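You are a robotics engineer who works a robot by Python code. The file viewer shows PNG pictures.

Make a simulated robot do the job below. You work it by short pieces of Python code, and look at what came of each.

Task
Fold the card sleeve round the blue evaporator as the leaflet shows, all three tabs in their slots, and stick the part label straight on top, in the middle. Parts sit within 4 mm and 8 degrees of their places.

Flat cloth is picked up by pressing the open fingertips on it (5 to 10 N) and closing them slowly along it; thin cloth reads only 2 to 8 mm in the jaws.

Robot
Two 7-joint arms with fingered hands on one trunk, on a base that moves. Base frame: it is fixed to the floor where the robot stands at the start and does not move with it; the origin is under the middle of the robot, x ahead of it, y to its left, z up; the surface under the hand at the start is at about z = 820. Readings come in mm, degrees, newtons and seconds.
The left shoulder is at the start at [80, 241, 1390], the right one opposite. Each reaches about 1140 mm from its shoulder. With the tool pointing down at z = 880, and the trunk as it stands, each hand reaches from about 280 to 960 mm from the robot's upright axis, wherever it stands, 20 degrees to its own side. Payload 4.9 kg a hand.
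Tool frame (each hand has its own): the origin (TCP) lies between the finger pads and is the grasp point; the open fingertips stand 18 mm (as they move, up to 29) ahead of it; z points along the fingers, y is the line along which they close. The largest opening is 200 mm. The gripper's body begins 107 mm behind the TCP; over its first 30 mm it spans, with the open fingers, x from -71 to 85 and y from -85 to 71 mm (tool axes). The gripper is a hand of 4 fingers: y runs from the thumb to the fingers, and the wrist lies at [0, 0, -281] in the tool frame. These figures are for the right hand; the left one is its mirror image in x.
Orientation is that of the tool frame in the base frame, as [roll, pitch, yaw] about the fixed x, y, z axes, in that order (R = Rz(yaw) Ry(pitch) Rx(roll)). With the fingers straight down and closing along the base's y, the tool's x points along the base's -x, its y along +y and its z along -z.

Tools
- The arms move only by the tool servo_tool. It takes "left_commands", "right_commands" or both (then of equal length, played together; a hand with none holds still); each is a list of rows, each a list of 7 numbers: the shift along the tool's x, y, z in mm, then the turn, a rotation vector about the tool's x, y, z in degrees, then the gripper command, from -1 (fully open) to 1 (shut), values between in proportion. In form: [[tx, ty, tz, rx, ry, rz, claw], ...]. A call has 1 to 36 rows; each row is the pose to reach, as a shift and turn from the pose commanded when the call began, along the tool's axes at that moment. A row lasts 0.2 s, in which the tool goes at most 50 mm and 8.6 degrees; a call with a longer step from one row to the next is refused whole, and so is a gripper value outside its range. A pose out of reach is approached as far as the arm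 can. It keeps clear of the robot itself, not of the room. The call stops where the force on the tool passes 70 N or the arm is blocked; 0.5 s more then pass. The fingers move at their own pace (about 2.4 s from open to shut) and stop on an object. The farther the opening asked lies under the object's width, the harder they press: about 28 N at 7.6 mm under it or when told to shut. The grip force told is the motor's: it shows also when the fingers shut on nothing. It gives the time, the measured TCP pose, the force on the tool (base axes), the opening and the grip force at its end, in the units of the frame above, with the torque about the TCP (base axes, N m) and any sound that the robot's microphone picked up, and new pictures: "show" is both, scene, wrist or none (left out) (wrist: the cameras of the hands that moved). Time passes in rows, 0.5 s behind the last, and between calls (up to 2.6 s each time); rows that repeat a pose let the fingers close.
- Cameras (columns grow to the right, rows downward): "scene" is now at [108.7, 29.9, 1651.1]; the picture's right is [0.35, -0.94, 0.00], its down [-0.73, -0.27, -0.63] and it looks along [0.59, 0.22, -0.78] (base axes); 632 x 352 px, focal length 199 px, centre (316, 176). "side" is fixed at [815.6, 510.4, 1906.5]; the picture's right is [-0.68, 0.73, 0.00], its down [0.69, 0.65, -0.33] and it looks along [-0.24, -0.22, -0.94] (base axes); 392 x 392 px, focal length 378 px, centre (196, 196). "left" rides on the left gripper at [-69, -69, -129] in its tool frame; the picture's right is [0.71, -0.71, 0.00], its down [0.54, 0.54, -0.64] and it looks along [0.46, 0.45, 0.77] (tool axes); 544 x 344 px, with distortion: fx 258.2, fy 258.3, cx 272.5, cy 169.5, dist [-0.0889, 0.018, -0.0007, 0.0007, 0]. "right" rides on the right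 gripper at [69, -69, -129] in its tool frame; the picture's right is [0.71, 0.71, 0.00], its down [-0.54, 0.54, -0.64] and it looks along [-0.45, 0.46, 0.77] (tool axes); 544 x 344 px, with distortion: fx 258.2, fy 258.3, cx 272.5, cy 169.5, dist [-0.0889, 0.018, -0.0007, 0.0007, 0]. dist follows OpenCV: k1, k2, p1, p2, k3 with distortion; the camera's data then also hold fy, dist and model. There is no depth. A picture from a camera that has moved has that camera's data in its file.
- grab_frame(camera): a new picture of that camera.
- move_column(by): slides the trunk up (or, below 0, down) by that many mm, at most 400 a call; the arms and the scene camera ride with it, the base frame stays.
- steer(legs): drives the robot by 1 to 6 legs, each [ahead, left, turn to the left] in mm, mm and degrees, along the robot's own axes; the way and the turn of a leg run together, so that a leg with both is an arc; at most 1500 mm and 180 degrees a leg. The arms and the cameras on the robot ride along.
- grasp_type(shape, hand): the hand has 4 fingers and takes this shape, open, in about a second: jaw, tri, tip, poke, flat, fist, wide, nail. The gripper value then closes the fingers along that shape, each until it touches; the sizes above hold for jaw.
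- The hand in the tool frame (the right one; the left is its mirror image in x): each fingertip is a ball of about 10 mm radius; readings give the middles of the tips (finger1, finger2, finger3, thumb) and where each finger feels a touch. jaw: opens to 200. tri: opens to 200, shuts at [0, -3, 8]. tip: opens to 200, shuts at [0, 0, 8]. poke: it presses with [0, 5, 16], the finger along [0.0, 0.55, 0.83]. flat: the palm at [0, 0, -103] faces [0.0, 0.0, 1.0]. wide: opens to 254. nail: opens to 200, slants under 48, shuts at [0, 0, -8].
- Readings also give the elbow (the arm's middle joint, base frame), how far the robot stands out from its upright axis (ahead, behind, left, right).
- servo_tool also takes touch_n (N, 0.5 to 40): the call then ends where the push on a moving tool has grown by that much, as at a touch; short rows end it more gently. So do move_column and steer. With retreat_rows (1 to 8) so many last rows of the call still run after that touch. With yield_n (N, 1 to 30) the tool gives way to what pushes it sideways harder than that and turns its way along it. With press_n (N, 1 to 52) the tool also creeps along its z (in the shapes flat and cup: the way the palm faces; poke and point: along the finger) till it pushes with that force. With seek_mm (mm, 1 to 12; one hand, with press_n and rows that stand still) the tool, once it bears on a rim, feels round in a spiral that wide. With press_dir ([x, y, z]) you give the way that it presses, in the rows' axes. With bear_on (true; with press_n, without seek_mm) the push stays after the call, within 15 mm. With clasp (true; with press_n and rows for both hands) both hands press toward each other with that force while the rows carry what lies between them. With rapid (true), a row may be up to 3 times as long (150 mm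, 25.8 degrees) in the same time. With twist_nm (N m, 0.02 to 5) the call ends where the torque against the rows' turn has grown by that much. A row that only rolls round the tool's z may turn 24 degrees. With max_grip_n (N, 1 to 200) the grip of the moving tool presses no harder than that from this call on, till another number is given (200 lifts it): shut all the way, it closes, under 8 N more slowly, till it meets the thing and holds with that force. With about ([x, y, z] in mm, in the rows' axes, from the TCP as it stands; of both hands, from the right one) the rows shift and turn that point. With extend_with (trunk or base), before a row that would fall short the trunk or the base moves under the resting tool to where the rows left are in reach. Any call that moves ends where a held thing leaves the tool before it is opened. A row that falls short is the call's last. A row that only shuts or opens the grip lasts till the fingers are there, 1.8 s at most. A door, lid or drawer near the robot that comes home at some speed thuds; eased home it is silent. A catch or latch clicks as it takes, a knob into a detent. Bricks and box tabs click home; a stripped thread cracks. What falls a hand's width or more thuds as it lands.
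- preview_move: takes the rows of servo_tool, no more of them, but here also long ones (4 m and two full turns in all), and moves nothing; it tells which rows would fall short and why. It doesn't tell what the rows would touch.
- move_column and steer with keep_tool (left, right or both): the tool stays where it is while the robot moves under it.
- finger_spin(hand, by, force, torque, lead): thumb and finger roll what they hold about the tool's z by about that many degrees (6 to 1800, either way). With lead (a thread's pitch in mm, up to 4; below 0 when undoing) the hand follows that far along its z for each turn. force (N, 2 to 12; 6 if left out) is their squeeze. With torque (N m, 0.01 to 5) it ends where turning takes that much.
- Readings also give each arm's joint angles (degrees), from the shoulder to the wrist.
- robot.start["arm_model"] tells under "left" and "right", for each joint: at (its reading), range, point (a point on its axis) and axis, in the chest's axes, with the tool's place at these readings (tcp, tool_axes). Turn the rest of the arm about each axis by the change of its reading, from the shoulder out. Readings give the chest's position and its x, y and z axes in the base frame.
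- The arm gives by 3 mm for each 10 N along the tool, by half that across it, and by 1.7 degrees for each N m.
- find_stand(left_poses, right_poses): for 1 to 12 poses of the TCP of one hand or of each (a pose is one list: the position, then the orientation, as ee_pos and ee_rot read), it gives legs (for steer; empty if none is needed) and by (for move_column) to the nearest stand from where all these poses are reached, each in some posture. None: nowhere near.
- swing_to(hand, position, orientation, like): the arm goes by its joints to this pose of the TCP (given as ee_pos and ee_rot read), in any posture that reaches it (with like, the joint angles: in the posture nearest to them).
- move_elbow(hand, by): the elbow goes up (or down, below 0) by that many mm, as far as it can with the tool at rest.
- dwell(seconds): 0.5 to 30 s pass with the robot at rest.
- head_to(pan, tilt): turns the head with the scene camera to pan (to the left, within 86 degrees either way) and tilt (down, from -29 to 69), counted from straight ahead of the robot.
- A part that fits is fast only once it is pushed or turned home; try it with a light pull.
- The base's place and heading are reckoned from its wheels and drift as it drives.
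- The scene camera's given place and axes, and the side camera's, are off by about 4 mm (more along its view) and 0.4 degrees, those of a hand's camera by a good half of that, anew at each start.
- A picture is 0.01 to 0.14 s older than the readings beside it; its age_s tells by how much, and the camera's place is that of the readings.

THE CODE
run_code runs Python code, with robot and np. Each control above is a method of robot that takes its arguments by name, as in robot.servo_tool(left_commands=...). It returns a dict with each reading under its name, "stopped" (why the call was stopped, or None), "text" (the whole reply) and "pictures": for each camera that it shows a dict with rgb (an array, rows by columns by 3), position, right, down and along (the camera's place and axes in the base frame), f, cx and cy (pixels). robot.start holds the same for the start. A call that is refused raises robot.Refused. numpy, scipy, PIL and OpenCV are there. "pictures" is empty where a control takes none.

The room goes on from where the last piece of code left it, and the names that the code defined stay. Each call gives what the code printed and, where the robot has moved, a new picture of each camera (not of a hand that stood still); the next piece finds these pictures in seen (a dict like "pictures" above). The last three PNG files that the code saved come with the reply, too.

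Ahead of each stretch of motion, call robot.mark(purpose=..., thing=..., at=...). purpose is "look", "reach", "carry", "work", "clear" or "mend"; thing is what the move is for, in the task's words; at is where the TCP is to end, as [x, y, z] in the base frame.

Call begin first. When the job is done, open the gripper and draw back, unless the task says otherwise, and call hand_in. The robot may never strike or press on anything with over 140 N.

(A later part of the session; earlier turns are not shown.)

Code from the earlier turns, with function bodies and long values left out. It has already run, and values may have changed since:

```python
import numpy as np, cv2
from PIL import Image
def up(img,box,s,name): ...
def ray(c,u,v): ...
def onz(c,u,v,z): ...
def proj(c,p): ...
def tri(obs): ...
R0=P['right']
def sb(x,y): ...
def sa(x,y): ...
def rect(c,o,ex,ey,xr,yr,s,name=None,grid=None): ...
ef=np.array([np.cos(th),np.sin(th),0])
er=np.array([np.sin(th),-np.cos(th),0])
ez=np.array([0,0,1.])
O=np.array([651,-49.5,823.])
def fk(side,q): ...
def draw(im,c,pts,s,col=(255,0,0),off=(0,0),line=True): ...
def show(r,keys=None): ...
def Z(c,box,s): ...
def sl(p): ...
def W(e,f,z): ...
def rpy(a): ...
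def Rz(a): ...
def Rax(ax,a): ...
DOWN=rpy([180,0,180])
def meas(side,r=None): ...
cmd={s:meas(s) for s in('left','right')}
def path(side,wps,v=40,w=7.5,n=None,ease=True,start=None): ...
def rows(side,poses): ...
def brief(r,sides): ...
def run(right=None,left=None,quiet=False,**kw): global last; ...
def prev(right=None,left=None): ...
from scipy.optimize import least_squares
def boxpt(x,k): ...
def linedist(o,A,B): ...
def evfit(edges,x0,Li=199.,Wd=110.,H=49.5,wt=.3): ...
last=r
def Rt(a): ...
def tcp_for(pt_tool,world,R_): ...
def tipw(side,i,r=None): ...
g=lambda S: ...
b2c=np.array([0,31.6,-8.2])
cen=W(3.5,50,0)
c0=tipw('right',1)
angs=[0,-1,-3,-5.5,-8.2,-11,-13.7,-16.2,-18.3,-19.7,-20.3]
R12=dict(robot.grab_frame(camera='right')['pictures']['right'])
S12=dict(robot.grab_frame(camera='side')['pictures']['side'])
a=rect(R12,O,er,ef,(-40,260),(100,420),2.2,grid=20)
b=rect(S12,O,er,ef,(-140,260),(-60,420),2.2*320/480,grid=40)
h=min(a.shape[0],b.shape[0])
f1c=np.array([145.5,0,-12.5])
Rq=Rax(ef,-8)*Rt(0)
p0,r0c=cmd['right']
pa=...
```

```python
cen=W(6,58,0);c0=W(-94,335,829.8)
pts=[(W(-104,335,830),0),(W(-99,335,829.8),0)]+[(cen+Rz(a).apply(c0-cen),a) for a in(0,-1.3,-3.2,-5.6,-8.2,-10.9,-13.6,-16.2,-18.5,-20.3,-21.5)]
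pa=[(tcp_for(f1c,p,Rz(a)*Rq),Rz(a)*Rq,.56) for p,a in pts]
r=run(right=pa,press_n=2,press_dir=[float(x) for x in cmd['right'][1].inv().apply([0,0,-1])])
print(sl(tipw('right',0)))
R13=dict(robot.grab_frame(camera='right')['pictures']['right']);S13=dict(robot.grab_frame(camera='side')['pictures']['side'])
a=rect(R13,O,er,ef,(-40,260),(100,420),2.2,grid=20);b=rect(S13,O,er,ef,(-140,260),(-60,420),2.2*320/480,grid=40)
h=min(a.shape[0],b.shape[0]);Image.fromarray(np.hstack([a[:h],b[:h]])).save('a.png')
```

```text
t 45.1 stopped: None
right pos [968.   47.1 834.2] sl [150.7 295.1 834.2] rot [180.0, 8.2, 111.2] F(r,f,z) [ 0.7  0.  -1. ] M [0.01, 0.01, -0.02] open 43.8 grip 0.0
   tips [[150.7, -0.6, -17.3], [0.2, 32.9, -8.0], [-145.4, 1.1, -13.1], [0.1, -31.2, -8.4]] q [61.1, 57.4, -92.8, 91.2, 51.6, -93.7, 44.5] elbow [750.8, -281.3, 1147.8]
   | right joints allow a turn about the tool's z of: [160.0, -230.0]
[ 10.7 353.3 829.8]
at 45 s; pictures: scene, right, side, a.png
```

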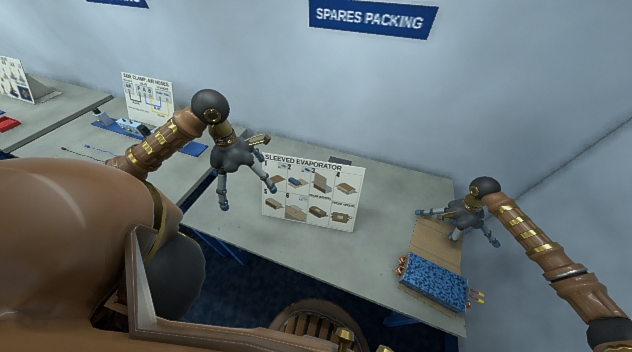

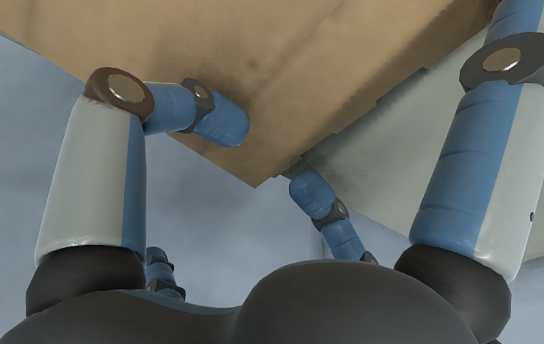

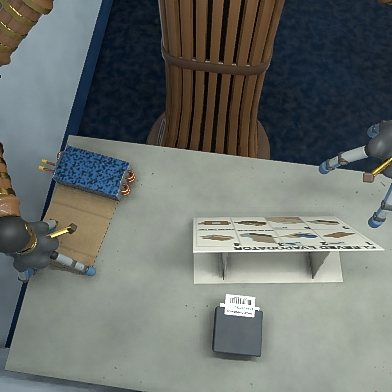

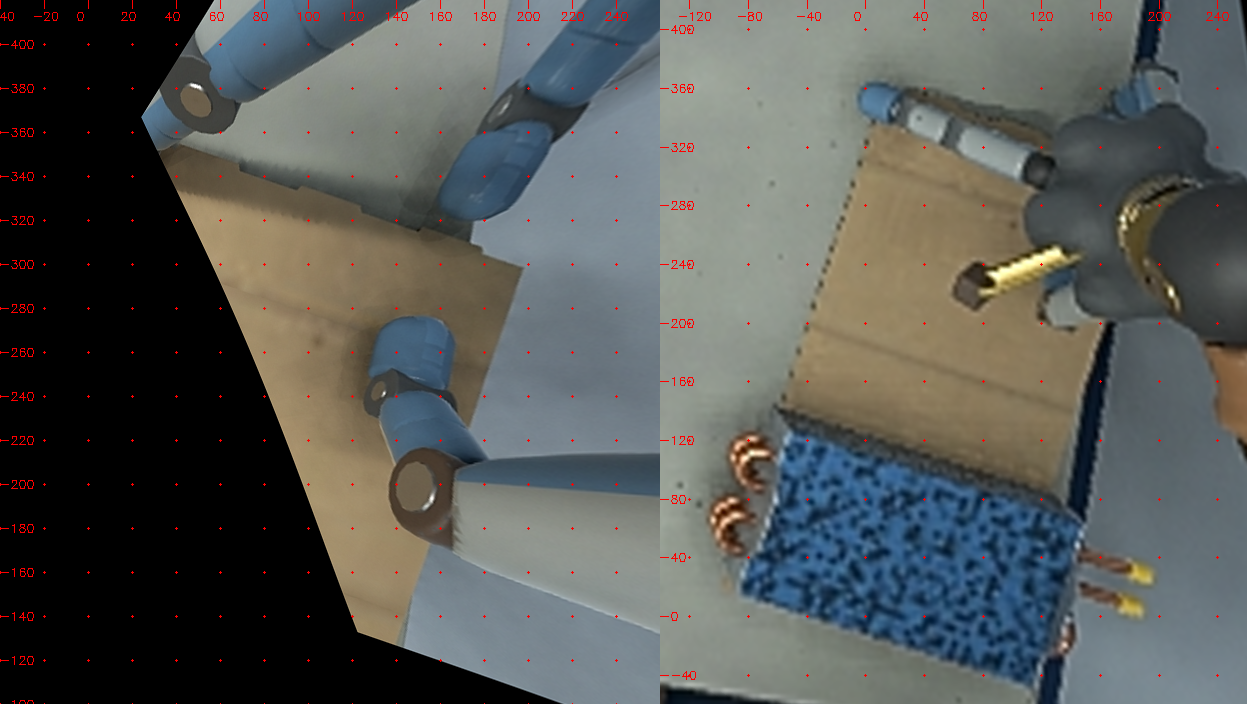

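```python
R13r=last
def overlay(c,p,R_,tips,box,s,rad=10):
    im=cv2.resize(c['rgb'][box[1]:box[3],box[0]:box[2]],None,fx=s,fy=s,interpolation=cv2.INTER_CUBIC)
    for tp in tips:
        q=p+R_.apply(tp);d=q-c['position'];D=np.linalg.norm(d);d/=D
        a=np.cross(d,[.3,.2,1]);a/=np.linalg.norm(a);b=np.cross(d,a)
        t=np.linspace(0,2*np.pi,50)[:,None]
        draw(im,c,q+rad*(np.cos(t)*a+np.sin(t)*b),s,off=box[:2])
    return im
p,R_=meas('right')
a=overlay(R13,p,R_,last['right_fingertips'],(130,70,370,290),4)
Image.fromarray(a).save('a.png')
a=overlay(R0,np.array(robot.start['right_ee_pos']),rpy(robot.start['right_ee_rot']),robot.start['right_fingertips'],(130,190,410,290),4)
Image.fromarray(a).save('b.png')
print(R_.inv().apply(R13['position']-p),np.round(R_.inv().apply(R13['along']),4).tolist())
```

```text
[  69.9  -68.6 -129.6] [-0.4517, 0.4535, 0.7683]
at 45 s; pictures: a.png, b.png
```

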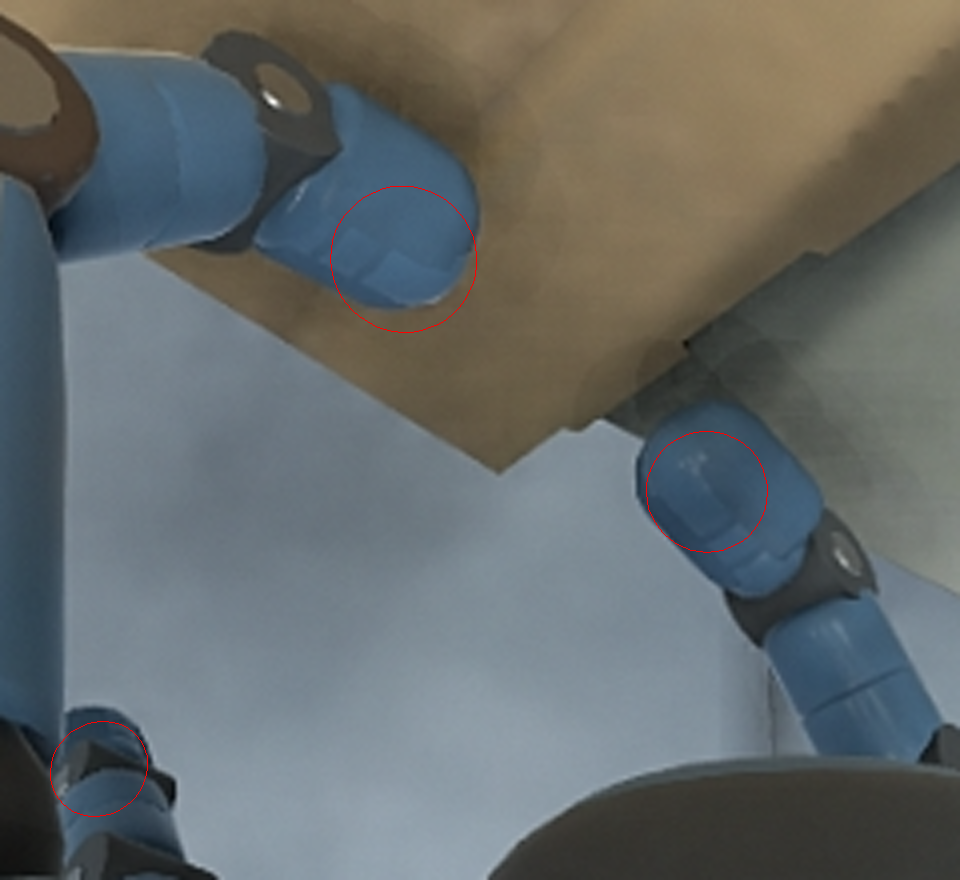

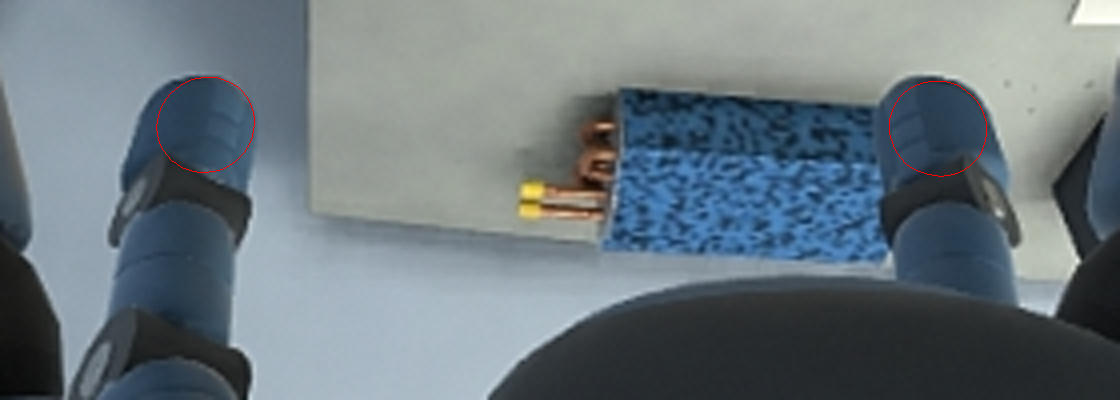

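```python
def cal(c):
    c=dict(c);c['position']=np.array(c['position'])+3.0*np.array(c['down']);return c
R13c=cal(R13);o13=Z(R13c,(130,70),4)
cor=onz(*o13(499,474),823);e1=onz(*o13(146,254),823);e2=onz(R13c,0,32,823);f1=onz(*o13(690,343),823);f2=onz(*o13(808,254),823)
t1=onz(*o13(604,419),820);t2=onz(*o13(959,593),820)
def hdg(d): return np.degrees(np.arctan2(d[1],d[0]))
print(sl(cor),hdg(cor-e1),hdg(cor-e2),hdg(cor-f2)+90,'table',hdg(t2-t1),sl(t1),sl(t2))
def setframe(h,org):
    global O2,er2,ef2,H2
    H2=h;ef2=np.array([np.cos(np.radians(h)),np.sin(np.radians(h)),0]);er2=np.array([ef2[1],-ef2[0],0]);O2=np.array([org[0],org[1],0.])
def W2(e,f,z): return O2+e*er2+f*ef2+z*ez
def sl2(p): d=np.array(p)-O2;return np.array([d@er2,d@ef2,p[2]])
setframe(25.0,[0,0]);setframe(25.0,cor-95*er2-226*ef2)
print(O2,sl2(t1),sl2(t2),sl2(tipw('right',1)),sl2(tipw('right',0)))
a=rect(R13c,W2(0,0,823),er2,ef2,(-110,150),(-140,270),2.2,grid=20);b=rect(S13,W2(0,0,823),er2,ef2,(-130,170),(-140,270),2.2,grid=20)
Image.fromarray(np.hstack([a,b])).save('a.png')
```

```text
[202. 300. 823.] 24.978814448161334 25.91920973499855 24.689174233572487 table 35.015755344189806 [180.5 313.4 820. ] [195.  405.4 820. ]
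[762.2   4.2   0. ] [ 70.2 231.6 820. ] [ 54.  323.3 820. ] [ 48.9 237.6 842.1] [-103.3  214.1  829.8]
at 45 s; pictures: a.png
```

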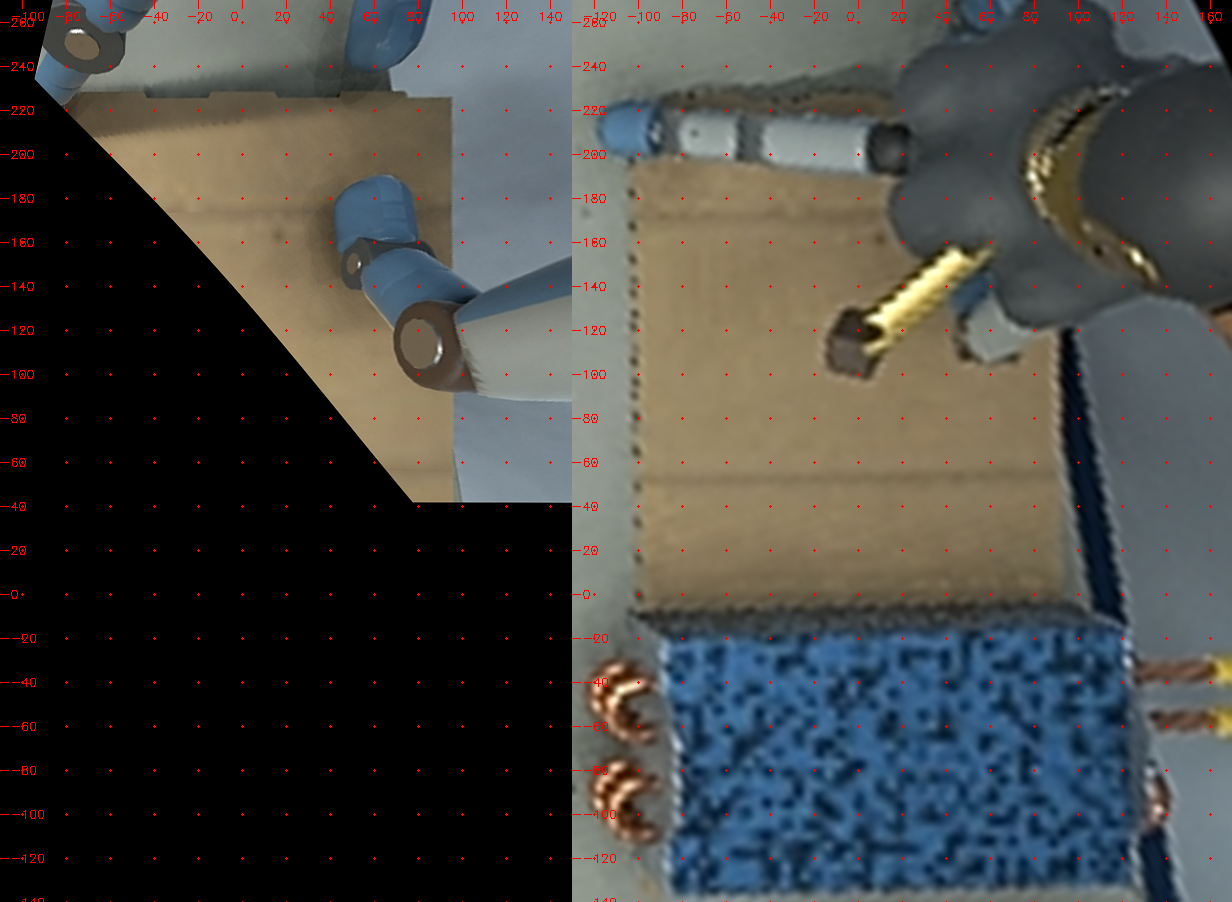

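```python
def R2_(tilt,roll=0,yaw=0): return Rz(yaw)*Rax(ef2,roll)*Rax(er2,tilt)*Rz(H2-90)*DOWN
b2c=np.array([0,31.8,-8.1]);thc=np.array([0,-31.2,-8.3]);f3c=np.array([-145.5,0,-12.7])
def hk(e,f,z,R_,c=.56): return (tcp_for(b2c,W2(e,f,z),R_),R_,c)
def arc(e,r_,th,R_):
    t=np.radians(th);return hk(e,r_*np.cos(t)+11.5*np.sin(t),821.5+r_*np.sin(t)-11.5*np.cos(t),R_)
RH=R2_(-30,5,-12)
pa=path('right',[hk(60,240,853,R2_(-5,-5,-4)),hk(84,246,842,R2_(-22,3,-10)),hk(87,245,820,RH),hk(87,243,807,RH)],v=20,w=7)
pa+=[hk(87,f,806.5,RH) for f in(234,223,215)]+[hk(87.5,213.5,812,RH)]+[arc(e,r_,th,RH) for e,r_,th in((87,213,3),(84,211,7),(79,208,12),(74,205,17),(71,204,20))]
for p,R_,c in pa: print(*[sl2(p+R_.apply(t)) for t in(b2c,thc,f1c,f3c)])
prev(right=pa)
```

```text
[ 55.3 238.5 850.2] [ 50.7 175.7 853.3] [-91.7 216.8 839.6] [196.8 197.3 872.7]
[ 65.7 241.7 851.2] [ 59.8 179.7 860.3] [-82.2 223.5 851.5] [207.2 198.6 868.8]
[ 74.7 244.4 847.8] [ 67.3 183.7 862.8] [-73.4 232.  857.8] [215.5 197.7 861.5]
[ 81.7 245.9 844. ] [ 73.2 187.1 864.9] [-65.9 240.1 863.3] [221.5 195.3 854.1]
[ 85.5 245.8 836. ] [ 76.6 189.5 862.9] [-61.1 246.2 863.1] [224.2 192.1 844. ]
[ 87.2 244.7 816.5] [ 78.5 190.8 848. ] [-58.2 249.7 848.8] [225.4 189.5 823.6]
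[ 87. 243. 807.] [ 78.4 189.2 838.6] [-58.4 248.  839.3] [225.2 187.8 814.1]
[ 87.  234.  806.5] [ 78.4 180.2 838.1] [-58.4 239.  838.8] [225.2 178.8 813.6]
[ 87.  223.  806.5] [ 78.4 169.2 838.1] [-58.4 228.  838.8] [225.2 167.8 813.6]
[ 87.  215.  806.5] [ 78.4 161.2 838.1] [-58.4 220.  838.8] [225.2 159.8 813.6]
[ 87.5 213.5 812. ] [ 78.9 159.7 843.6] [-57.9 218.5 844.3] [225.7 158.3 819.1]
[ 87.  213.3 821.2] [ 78.4 159.5 852.7] [-58.4 218.3 853.5] [225.2 158.1 828.3]
[ 84.  210.8 835.8] [ 75.4 157.  867.4] [-61.4 215.8 868.1] [222.2 155.6 842.9]
[ 79.  205.8 853.5] [ 70.4 152.  885. ] [-66.4 210.8 885.8] [217.2 150.7 860.6]
[ 74.  199.4 870.4] [ 65.4 145.6 902. ] [-71.4 204.4 902.8] [212.2 144.2 877.6]
[ 71.  195.6 880.5] [ 62.4 141.8 912. ] [-74.4 200.6 912.8] [209.2 140.4 887.6]
every row is in reach
right fingertips at the last pose, as now bent (base frame): [[914.0, 162.0, 919.0], [970.0, 23.0, 880.0], [978.0, -126.0, 887.0], [917.0, 8.0, 912.0]]
at 45 s; pictures: scene, side
```

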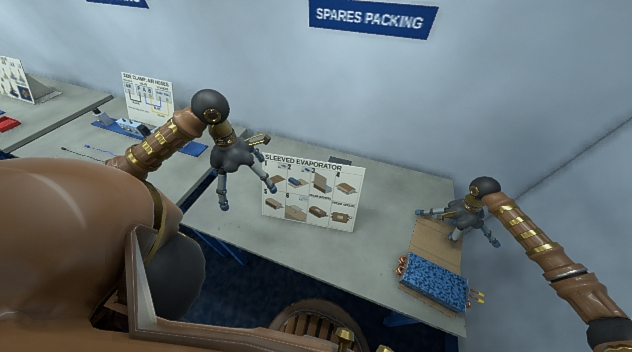

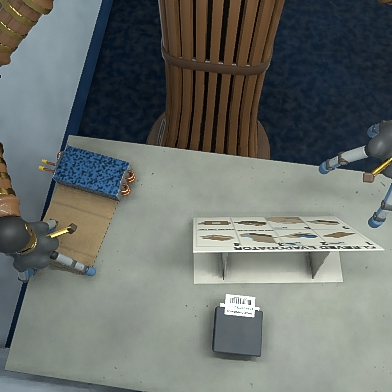

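```python
robot.mark(purpose='work',thing='card sleeve',at=[float(x) for x in pa[-1][0]])
r=run(right=pa)
print(sl2(tipw('right',1)))
R14=cal(robot.grab_frame(camera='right')['pictures']['right']);up(R14['rgb'],(100,0,450,290),3,'a.png')
C14=dict(robot.grab_frame(camera='scene')['pictures']['scene']);up(C14['rgb'],(380,170,530,330),6,'b.png')
```

```text
t 48.8 stopped: None
right pos [938.5  14.9 889.3] sl [153.4 251.5 889.3] rot [-150.0, -4.9, 102.9] F(r,f,z) [ 0.1 -0.8 -0.9] M [-0.03, 0.03, 0.04] open 43.3 grip 0.1
   tips [[145.6, 0.5, -13.2], [0.2, 32.9, -8.0], [-145.4, 1.1, -13.1], [0.1, -31.2, -8.4]] q [56.9, 64.9, -89.0, 71.1, 87.6, -104.0, 37.1] elbow [787.6, -265.6, 1202.2]
   | right_touch: [-, [0.2, 26.2, -13.7], -, -]
   | right joints allow a turn about the tool's z of: [130.0, -200.0]
[ 70.6 196.3 879.8]
at 49 s; pictures: scene, right, side, a.png, b.png
```

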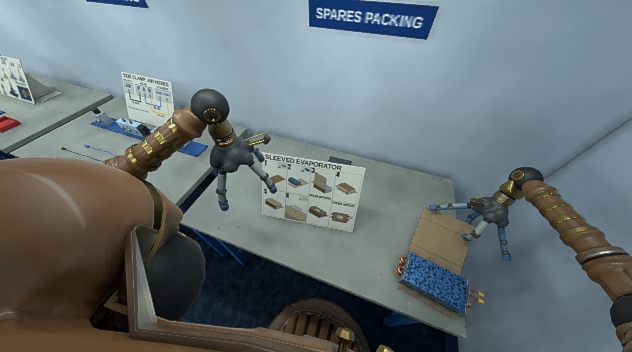

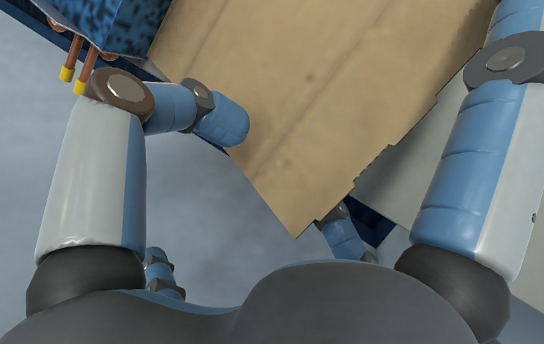

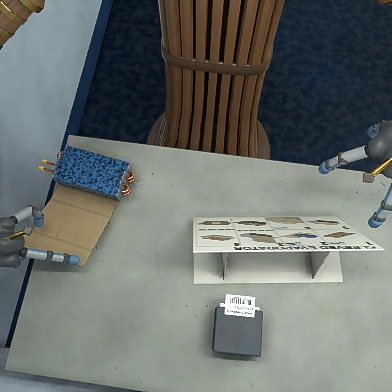

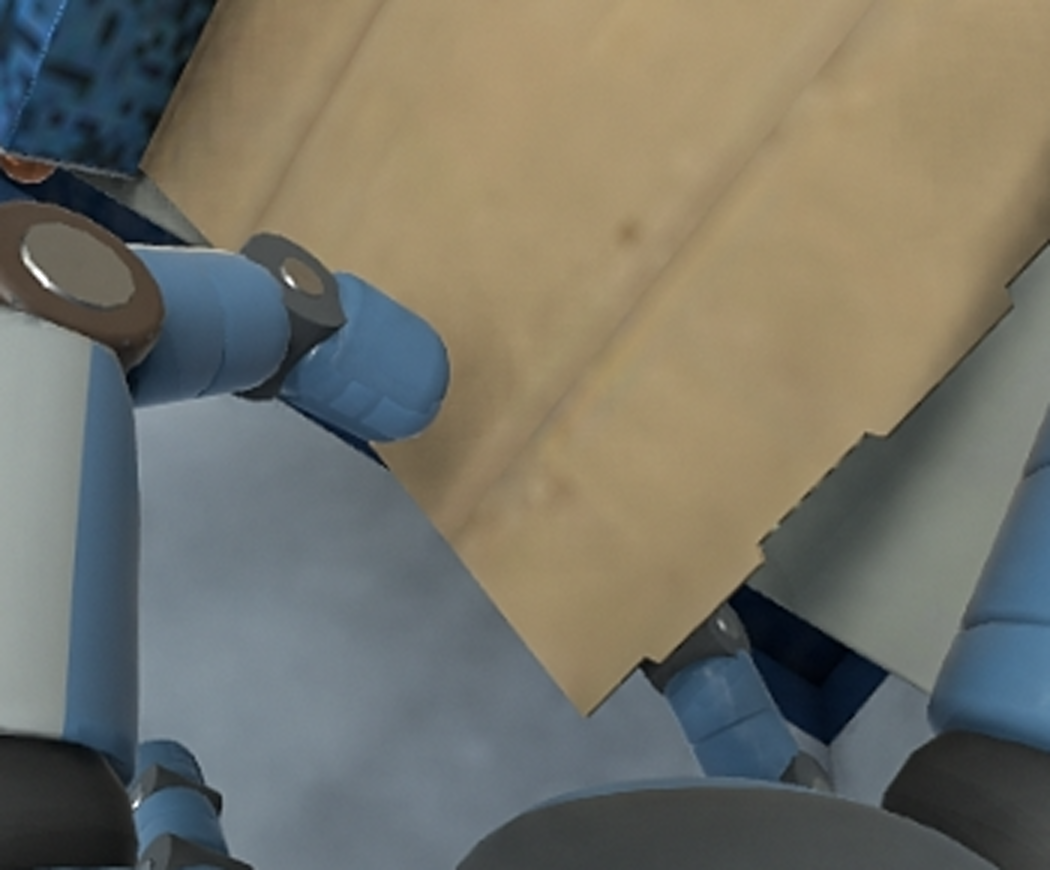

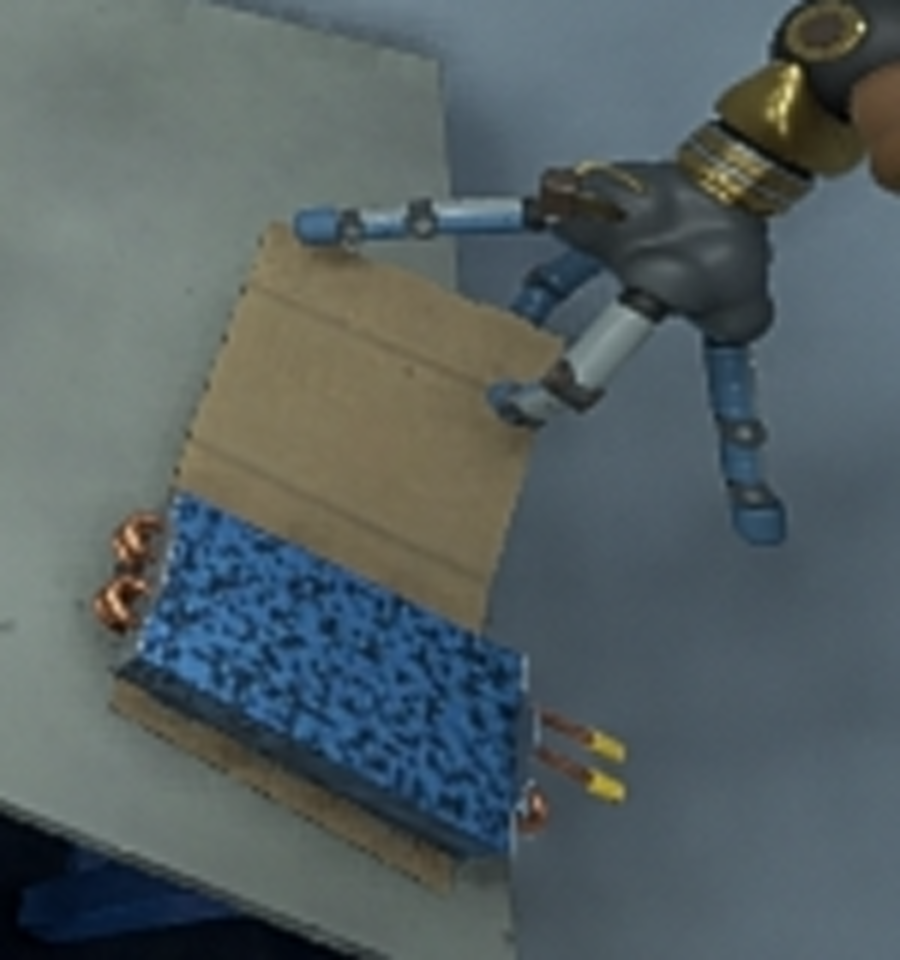

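```python
def onpl(c,u,v,p0,n):
    o,d=ray(c,u,v);return o+d*((p0-o)@n)/(d@n)
def one(c,u,v,e): return sl2(onpl(c,u,v,W2(e,0,0),er2))
o14=Z(R14,(100,0),3)
pts=[one(*o14(*uv),95) for uv in((141,170),(213,246),(388,467),(450,543),(589,716))]
print(np.array(pts))
for a,b in zip(pts[:-1],pts[1:]): print(np.degrees(np.arctan2(b[2]-a[2],b[1]-a[1])))
print([sl2(onz(*o14(*uv),823)) for uv in((141,170),(217,0),(133,174))])
```

```text
[[ 95.    4.9 830.5]
 [ 95.   46.4 839. ]
 [ 95.  139.4 873. ]
 [ 95.  164.2 881.6]
 [ 95.  211.8 899.2]]
11.55318269154461
20.102698260049653
19.10839938209091
20.32092624202932
[array([ 97.9,  -1.4, 823. ]), array([ 39.4,  -3.9, 823. ]), array([100.8,  -3.6, 823. ])]
at 49 s; pictures: none, as the robot has not moved
```

```python
def chain(T,s,off=11.5,a1=None):
    a1=np.interp(T,[0,20,60,90,120,150,180],[0,12,35,52,67,80,90]) if a1 is None else a1
    a=np.radians(a1);t=np.radians(T)
    return 55*np.cos(a)+s*np.cos(t)+off*np.sin(t),821.5+55*np.sin(a)+s*np.sin(t)-off*np.cos(t)
pa=[]
for T in(23,29,36,44,52,60,68,76,83,87):
    k=np.clip((T-20)/60,0,1);R_=R2_(-30+16*k,5*(1-k),-12*(1-k))
    f_,z_=chain(T,149-4*k);pa.append(hk(70*(1-k),f_,z_,R_))
robot.mark(purpose='work',thing='card sleeve',at=[float(x) for x in pa[-1][0]])
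r=run(right=pa+[pa[-1]]*2)
print(sl2(tipw('right',1)))
R15=cal(robot.grab_frame(camera='right')['pictures']['right'])
C15=dict(robot.grab_frame(camera='scene')['pictures']['scene']);up(C15['rgb'],(380,170,530,330),6,'b.png')
S15=dict(robot.grab_frame(camera='side')['pictures']['side']);up(S15['rgb'],(0,110,160,250),6,'a.png')
```

```text
t 51.3 stopped: None
right pos [ 781.4   14.6 1008.7] sl [  44.5  138.3 1008.7] rot [-165.8, -0.1, 115.0] F(r,f,z) [ 0.6 -0.4 -0.3] M [0.0, 0.01, -0.02] open 42.5 grip 0.0
   tips [[145.6, 0.5, -13.2], [0.4, 30.6, -8.4], [-145.4, 1.1, -13.1], [0.1, -31.2, -8.4]] q [70.2, 75.6, -96.1, 121.0, 87.0, -99.0, 62.0] elbow [770.0, -368.8, 1276.5]
   | left_mean force: [0.38, 0.29, 0.03]
   | right_mean force: [0.69, -0.28, 0.13]
   | right_touch: [-, [-0.5, 23.2, -6.0], -, -]
   | right joints allow a turn about the tool's z of: [110.0, -230.0]
[  -1.7   53.5 1009.3]
at 51 s; pictures: scene, right, side, b.png, a.png
```

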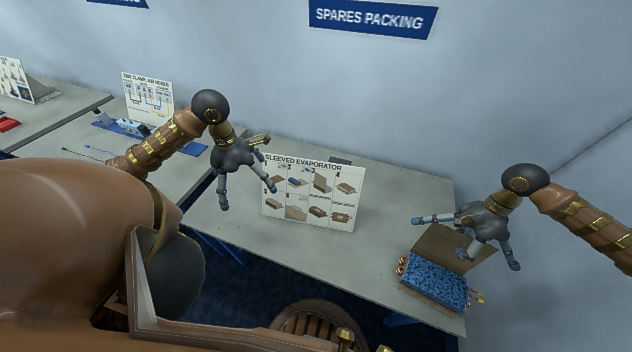

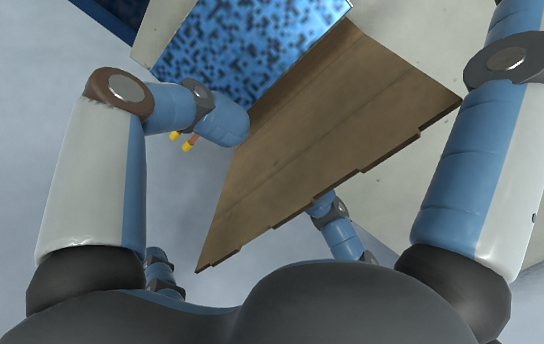

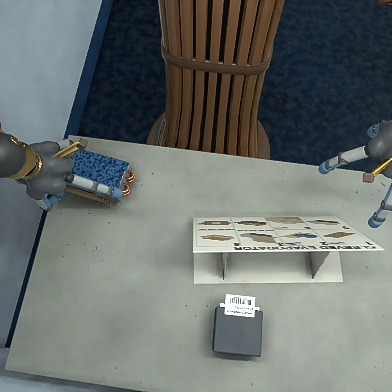

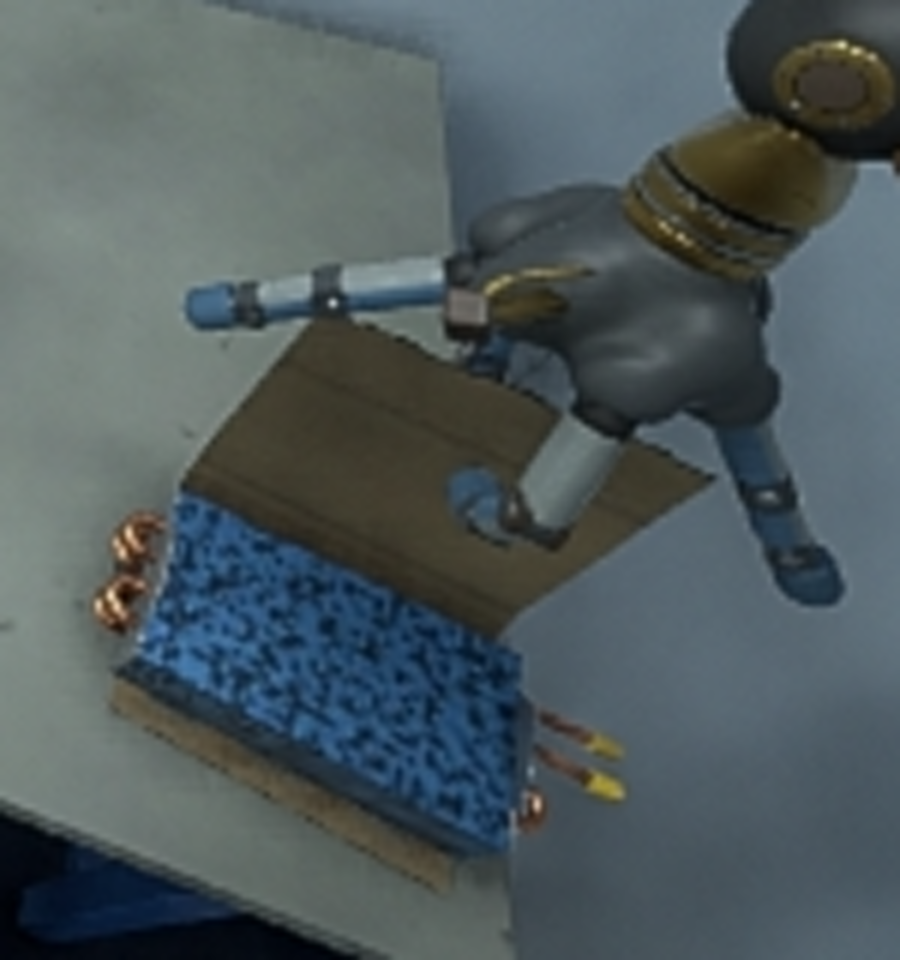

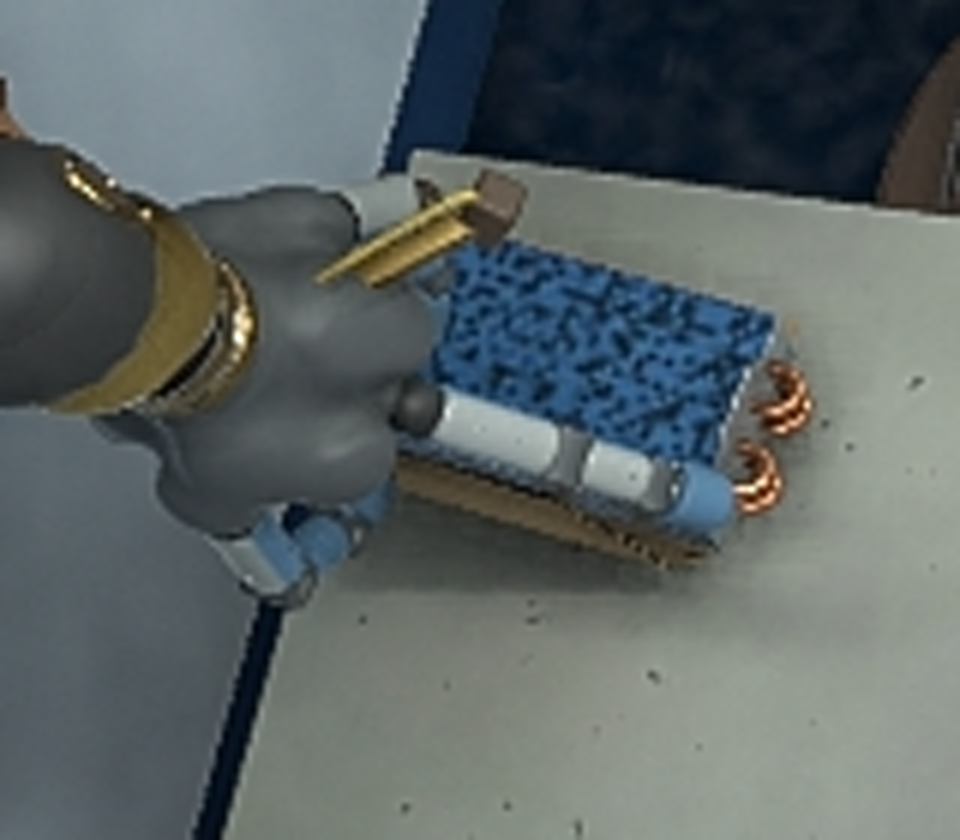

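```python
up(R15['rgb'],(300,0,480,150),6,'a.png');up(R15['rgb'],(170,100,400,290),5,'b.png')
```

```text
at 51 s; pictures: a.png, b.png
```

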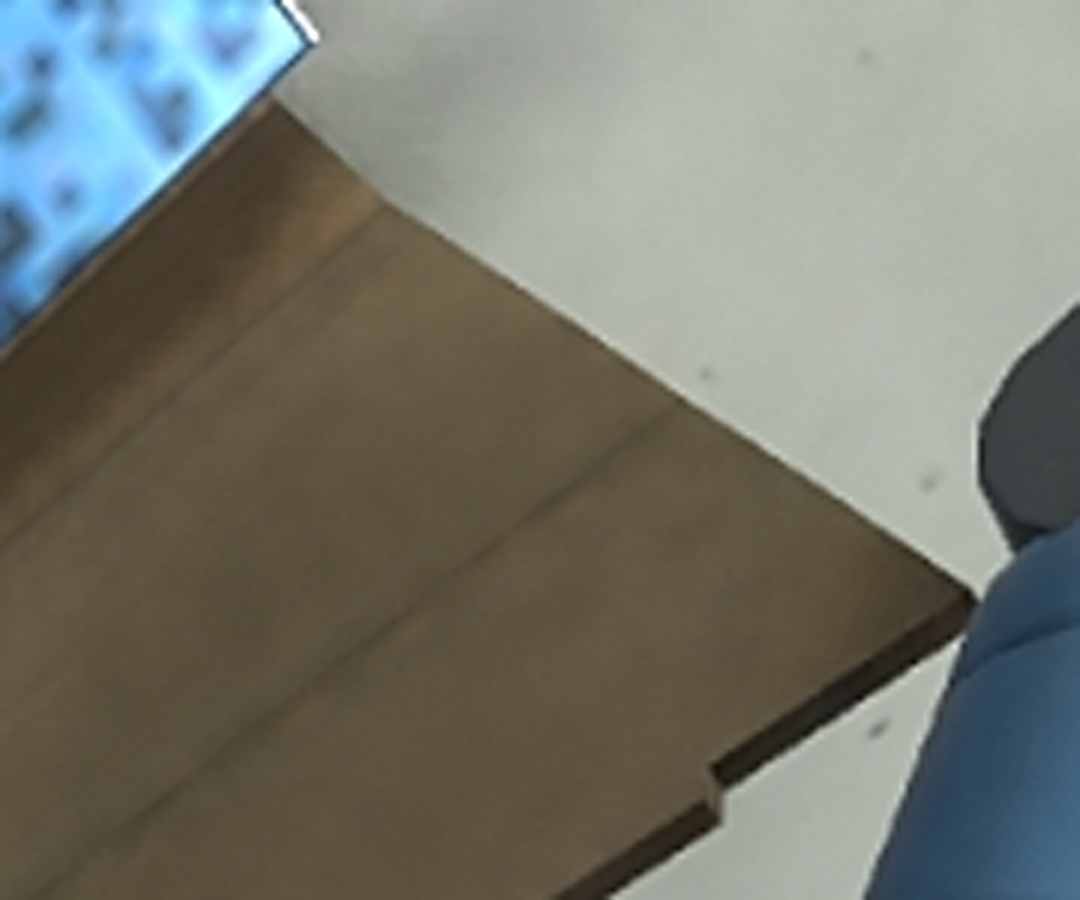

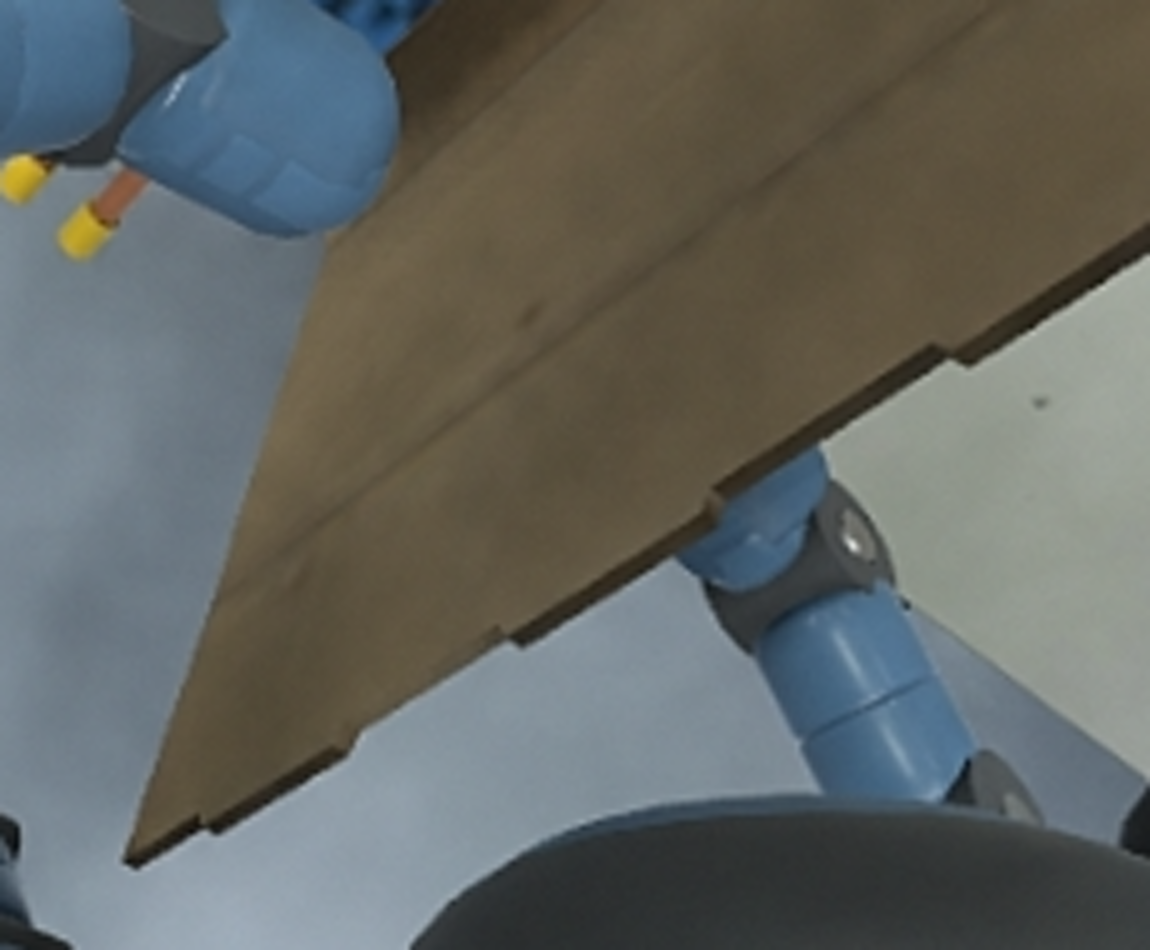

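```python
a15=Z(R15,(300,0),6);b15=Z(R15,(170,100),5)
def cpts(a1,a2,a3,e,off=0):
    """crease2, crease3, end of flap on the mid-plane (+off toward inner side)"""
    A=np.radians(np.cumsum([a1,a2,a3]));p=np.array([0,821.5]);out=[]
    for L,a in zip((55,118,53),A):
        p=p+L*np.array([np.cos(a),np.sin(a)]);q=p+off*np.array([-np.sin(a),np.cos(a)]);out.append((e,q[0],q[1]))
    return out
def fitchain(obs,x0):
    def f(x):
        res=[]
        for (k,side,off),o in obs:
            q=cpts(x[0],x[1],x[2],side*95,off)[k]
            pw=O2+Rz(x[5]).apply((q[0]+x[3])*er2+(q[1]+x[4])*ef2)+q[2]*ez
            res+=list(proj(o[0],pw)[0]-o[1:])
        return np.r_[res,.3*x[3],.3*x[4],.5*x[5]]
    s=least_squares(f,x0);return s.x,f(s.x)
print(fitchain([((0,-1,1.5),a15(385,203)),((1,-1,1.5),a15(685,400)),((2,-1,1.5),a15(966,587)),((1,1,1.5),b15(220,598)),((2,1,1.5),b15(121,858))],[52,35,0,0,0,0]))
print('evap BL inner top',sl2(onz(*a15(303,43),872.5)),'outer',sl2(onz(*a15(321,40),872.5)))
```

```text
(array([66.6, 13.6,  3.1,  1.5,  1.1,  0.2]), array([ 0.6, -0.5, -0.3,  0.3,  0. , -0. , -0.3,  0.2,  0.2, -0.3,  0.5,  0.3,  0.1]))
evap BL inner top [-97.4  -5.5 872.5] outer [-99.6  -4.  872.5]
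at 51 s; pictures: none, as the robot has not moved
```

```python
O2=O2+1.2*er2+0.8*ef2
pa=[]
for a1,T in((71,85),(79,93),(86,101),(90,110),(91,120),(91,130),(91,140),(91,150),(91,160),(91,169),(91,176),(91,180),(91,182)):
    f_,z_=chain(T,139.5,off=11,a1=a1);tl=np.interp(T,[85,130,160,182],[-14,-18,-18,-14])
    pa.append(hk(0,f_,z_,R2_(tl)));print(T,round(f_,1),round(z_,1))
prev(right=pa)
```

```text
85 41.0 1011.5
93 14.2 1015.4
101 -12.0 1015.4
110 -37.4 1011.3
120 -61.2 1002.8
130 -82.2 990.4
140 -100.8 974.6
150 -116.3 955.8
160 -128.3 934.5
169 -135.8 913.9
176 -139.4 897.2
180 -140.5 887.5
182 -140.8 882.6
every row is in reach
right fingertips at the last pose, as now bent (base frame): [[547.0, 64.0, 896.0], [635.0, -56.0, 883.0], [671.0, -200.0, 895.0], [581.0, -81.0, 899.0]]
at 51 s; pictures: scene, side
```

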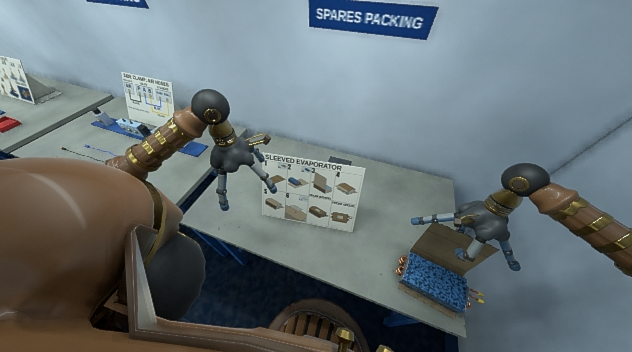

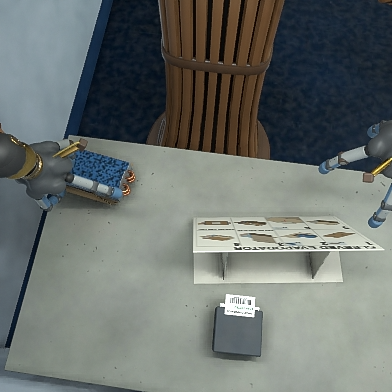

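```python
robot.mark(purpose='work',thing='card sleeve',at=[float(x) for x in pa[-1][0]])
r=run(right=pa+[pa[-1]])
print(sl2(tipw('right',1)))
def snap():
    R_=cal(robot.grab_frame(camera='right')['pictures']['right']);C_=dict(robot.grab_frame(camera='scene')['pictures']['scene']);S_=dict(robot.grab_frame(camera='side')['pictures']['side'])
    return R_,C_,S_
R16,C16,S16=snap()
up(C16['rgb'],(370,220,510,340),7,'b.png');up(S16['rgb'],(20,110,160,240),7,'a.png');up(R16['rgb'],(100,0,480,290),3,'c.png')
```

```text
t 54.6 stopped: None
right pos [605.3 -70.7 886. ] sl [-16.5 -47.6 886. ] rot [-166.5, -0.4, 115.0] F(r,f,z) [-0.5 -1.   5.3] M [0.17, -0.39, -0.05] open 43.3 grip 0.0
   tips [[145.6, 0.5, -13.2], [-0.3, 31.4, -8.7], [-145.4, 1.1, -13.1], [-0.7, -32.2, -8.5]] q [85.8, 71.9, -125.5, 140.6, 64.0, -87.6, 71.2] elbow [682.1, -453.1, 1230.0]
   | right_touch: [-, [-1.0, 35.2, 1.0], -, [0.6, -28.7, -14.8]]
   | right joints allow a turn about the tool's z of: [110.0, -260.0]
[   0.7 -142.1  887.1]
at 55 s; pictures: scene, right, side, b.png, a.png, c.png
```

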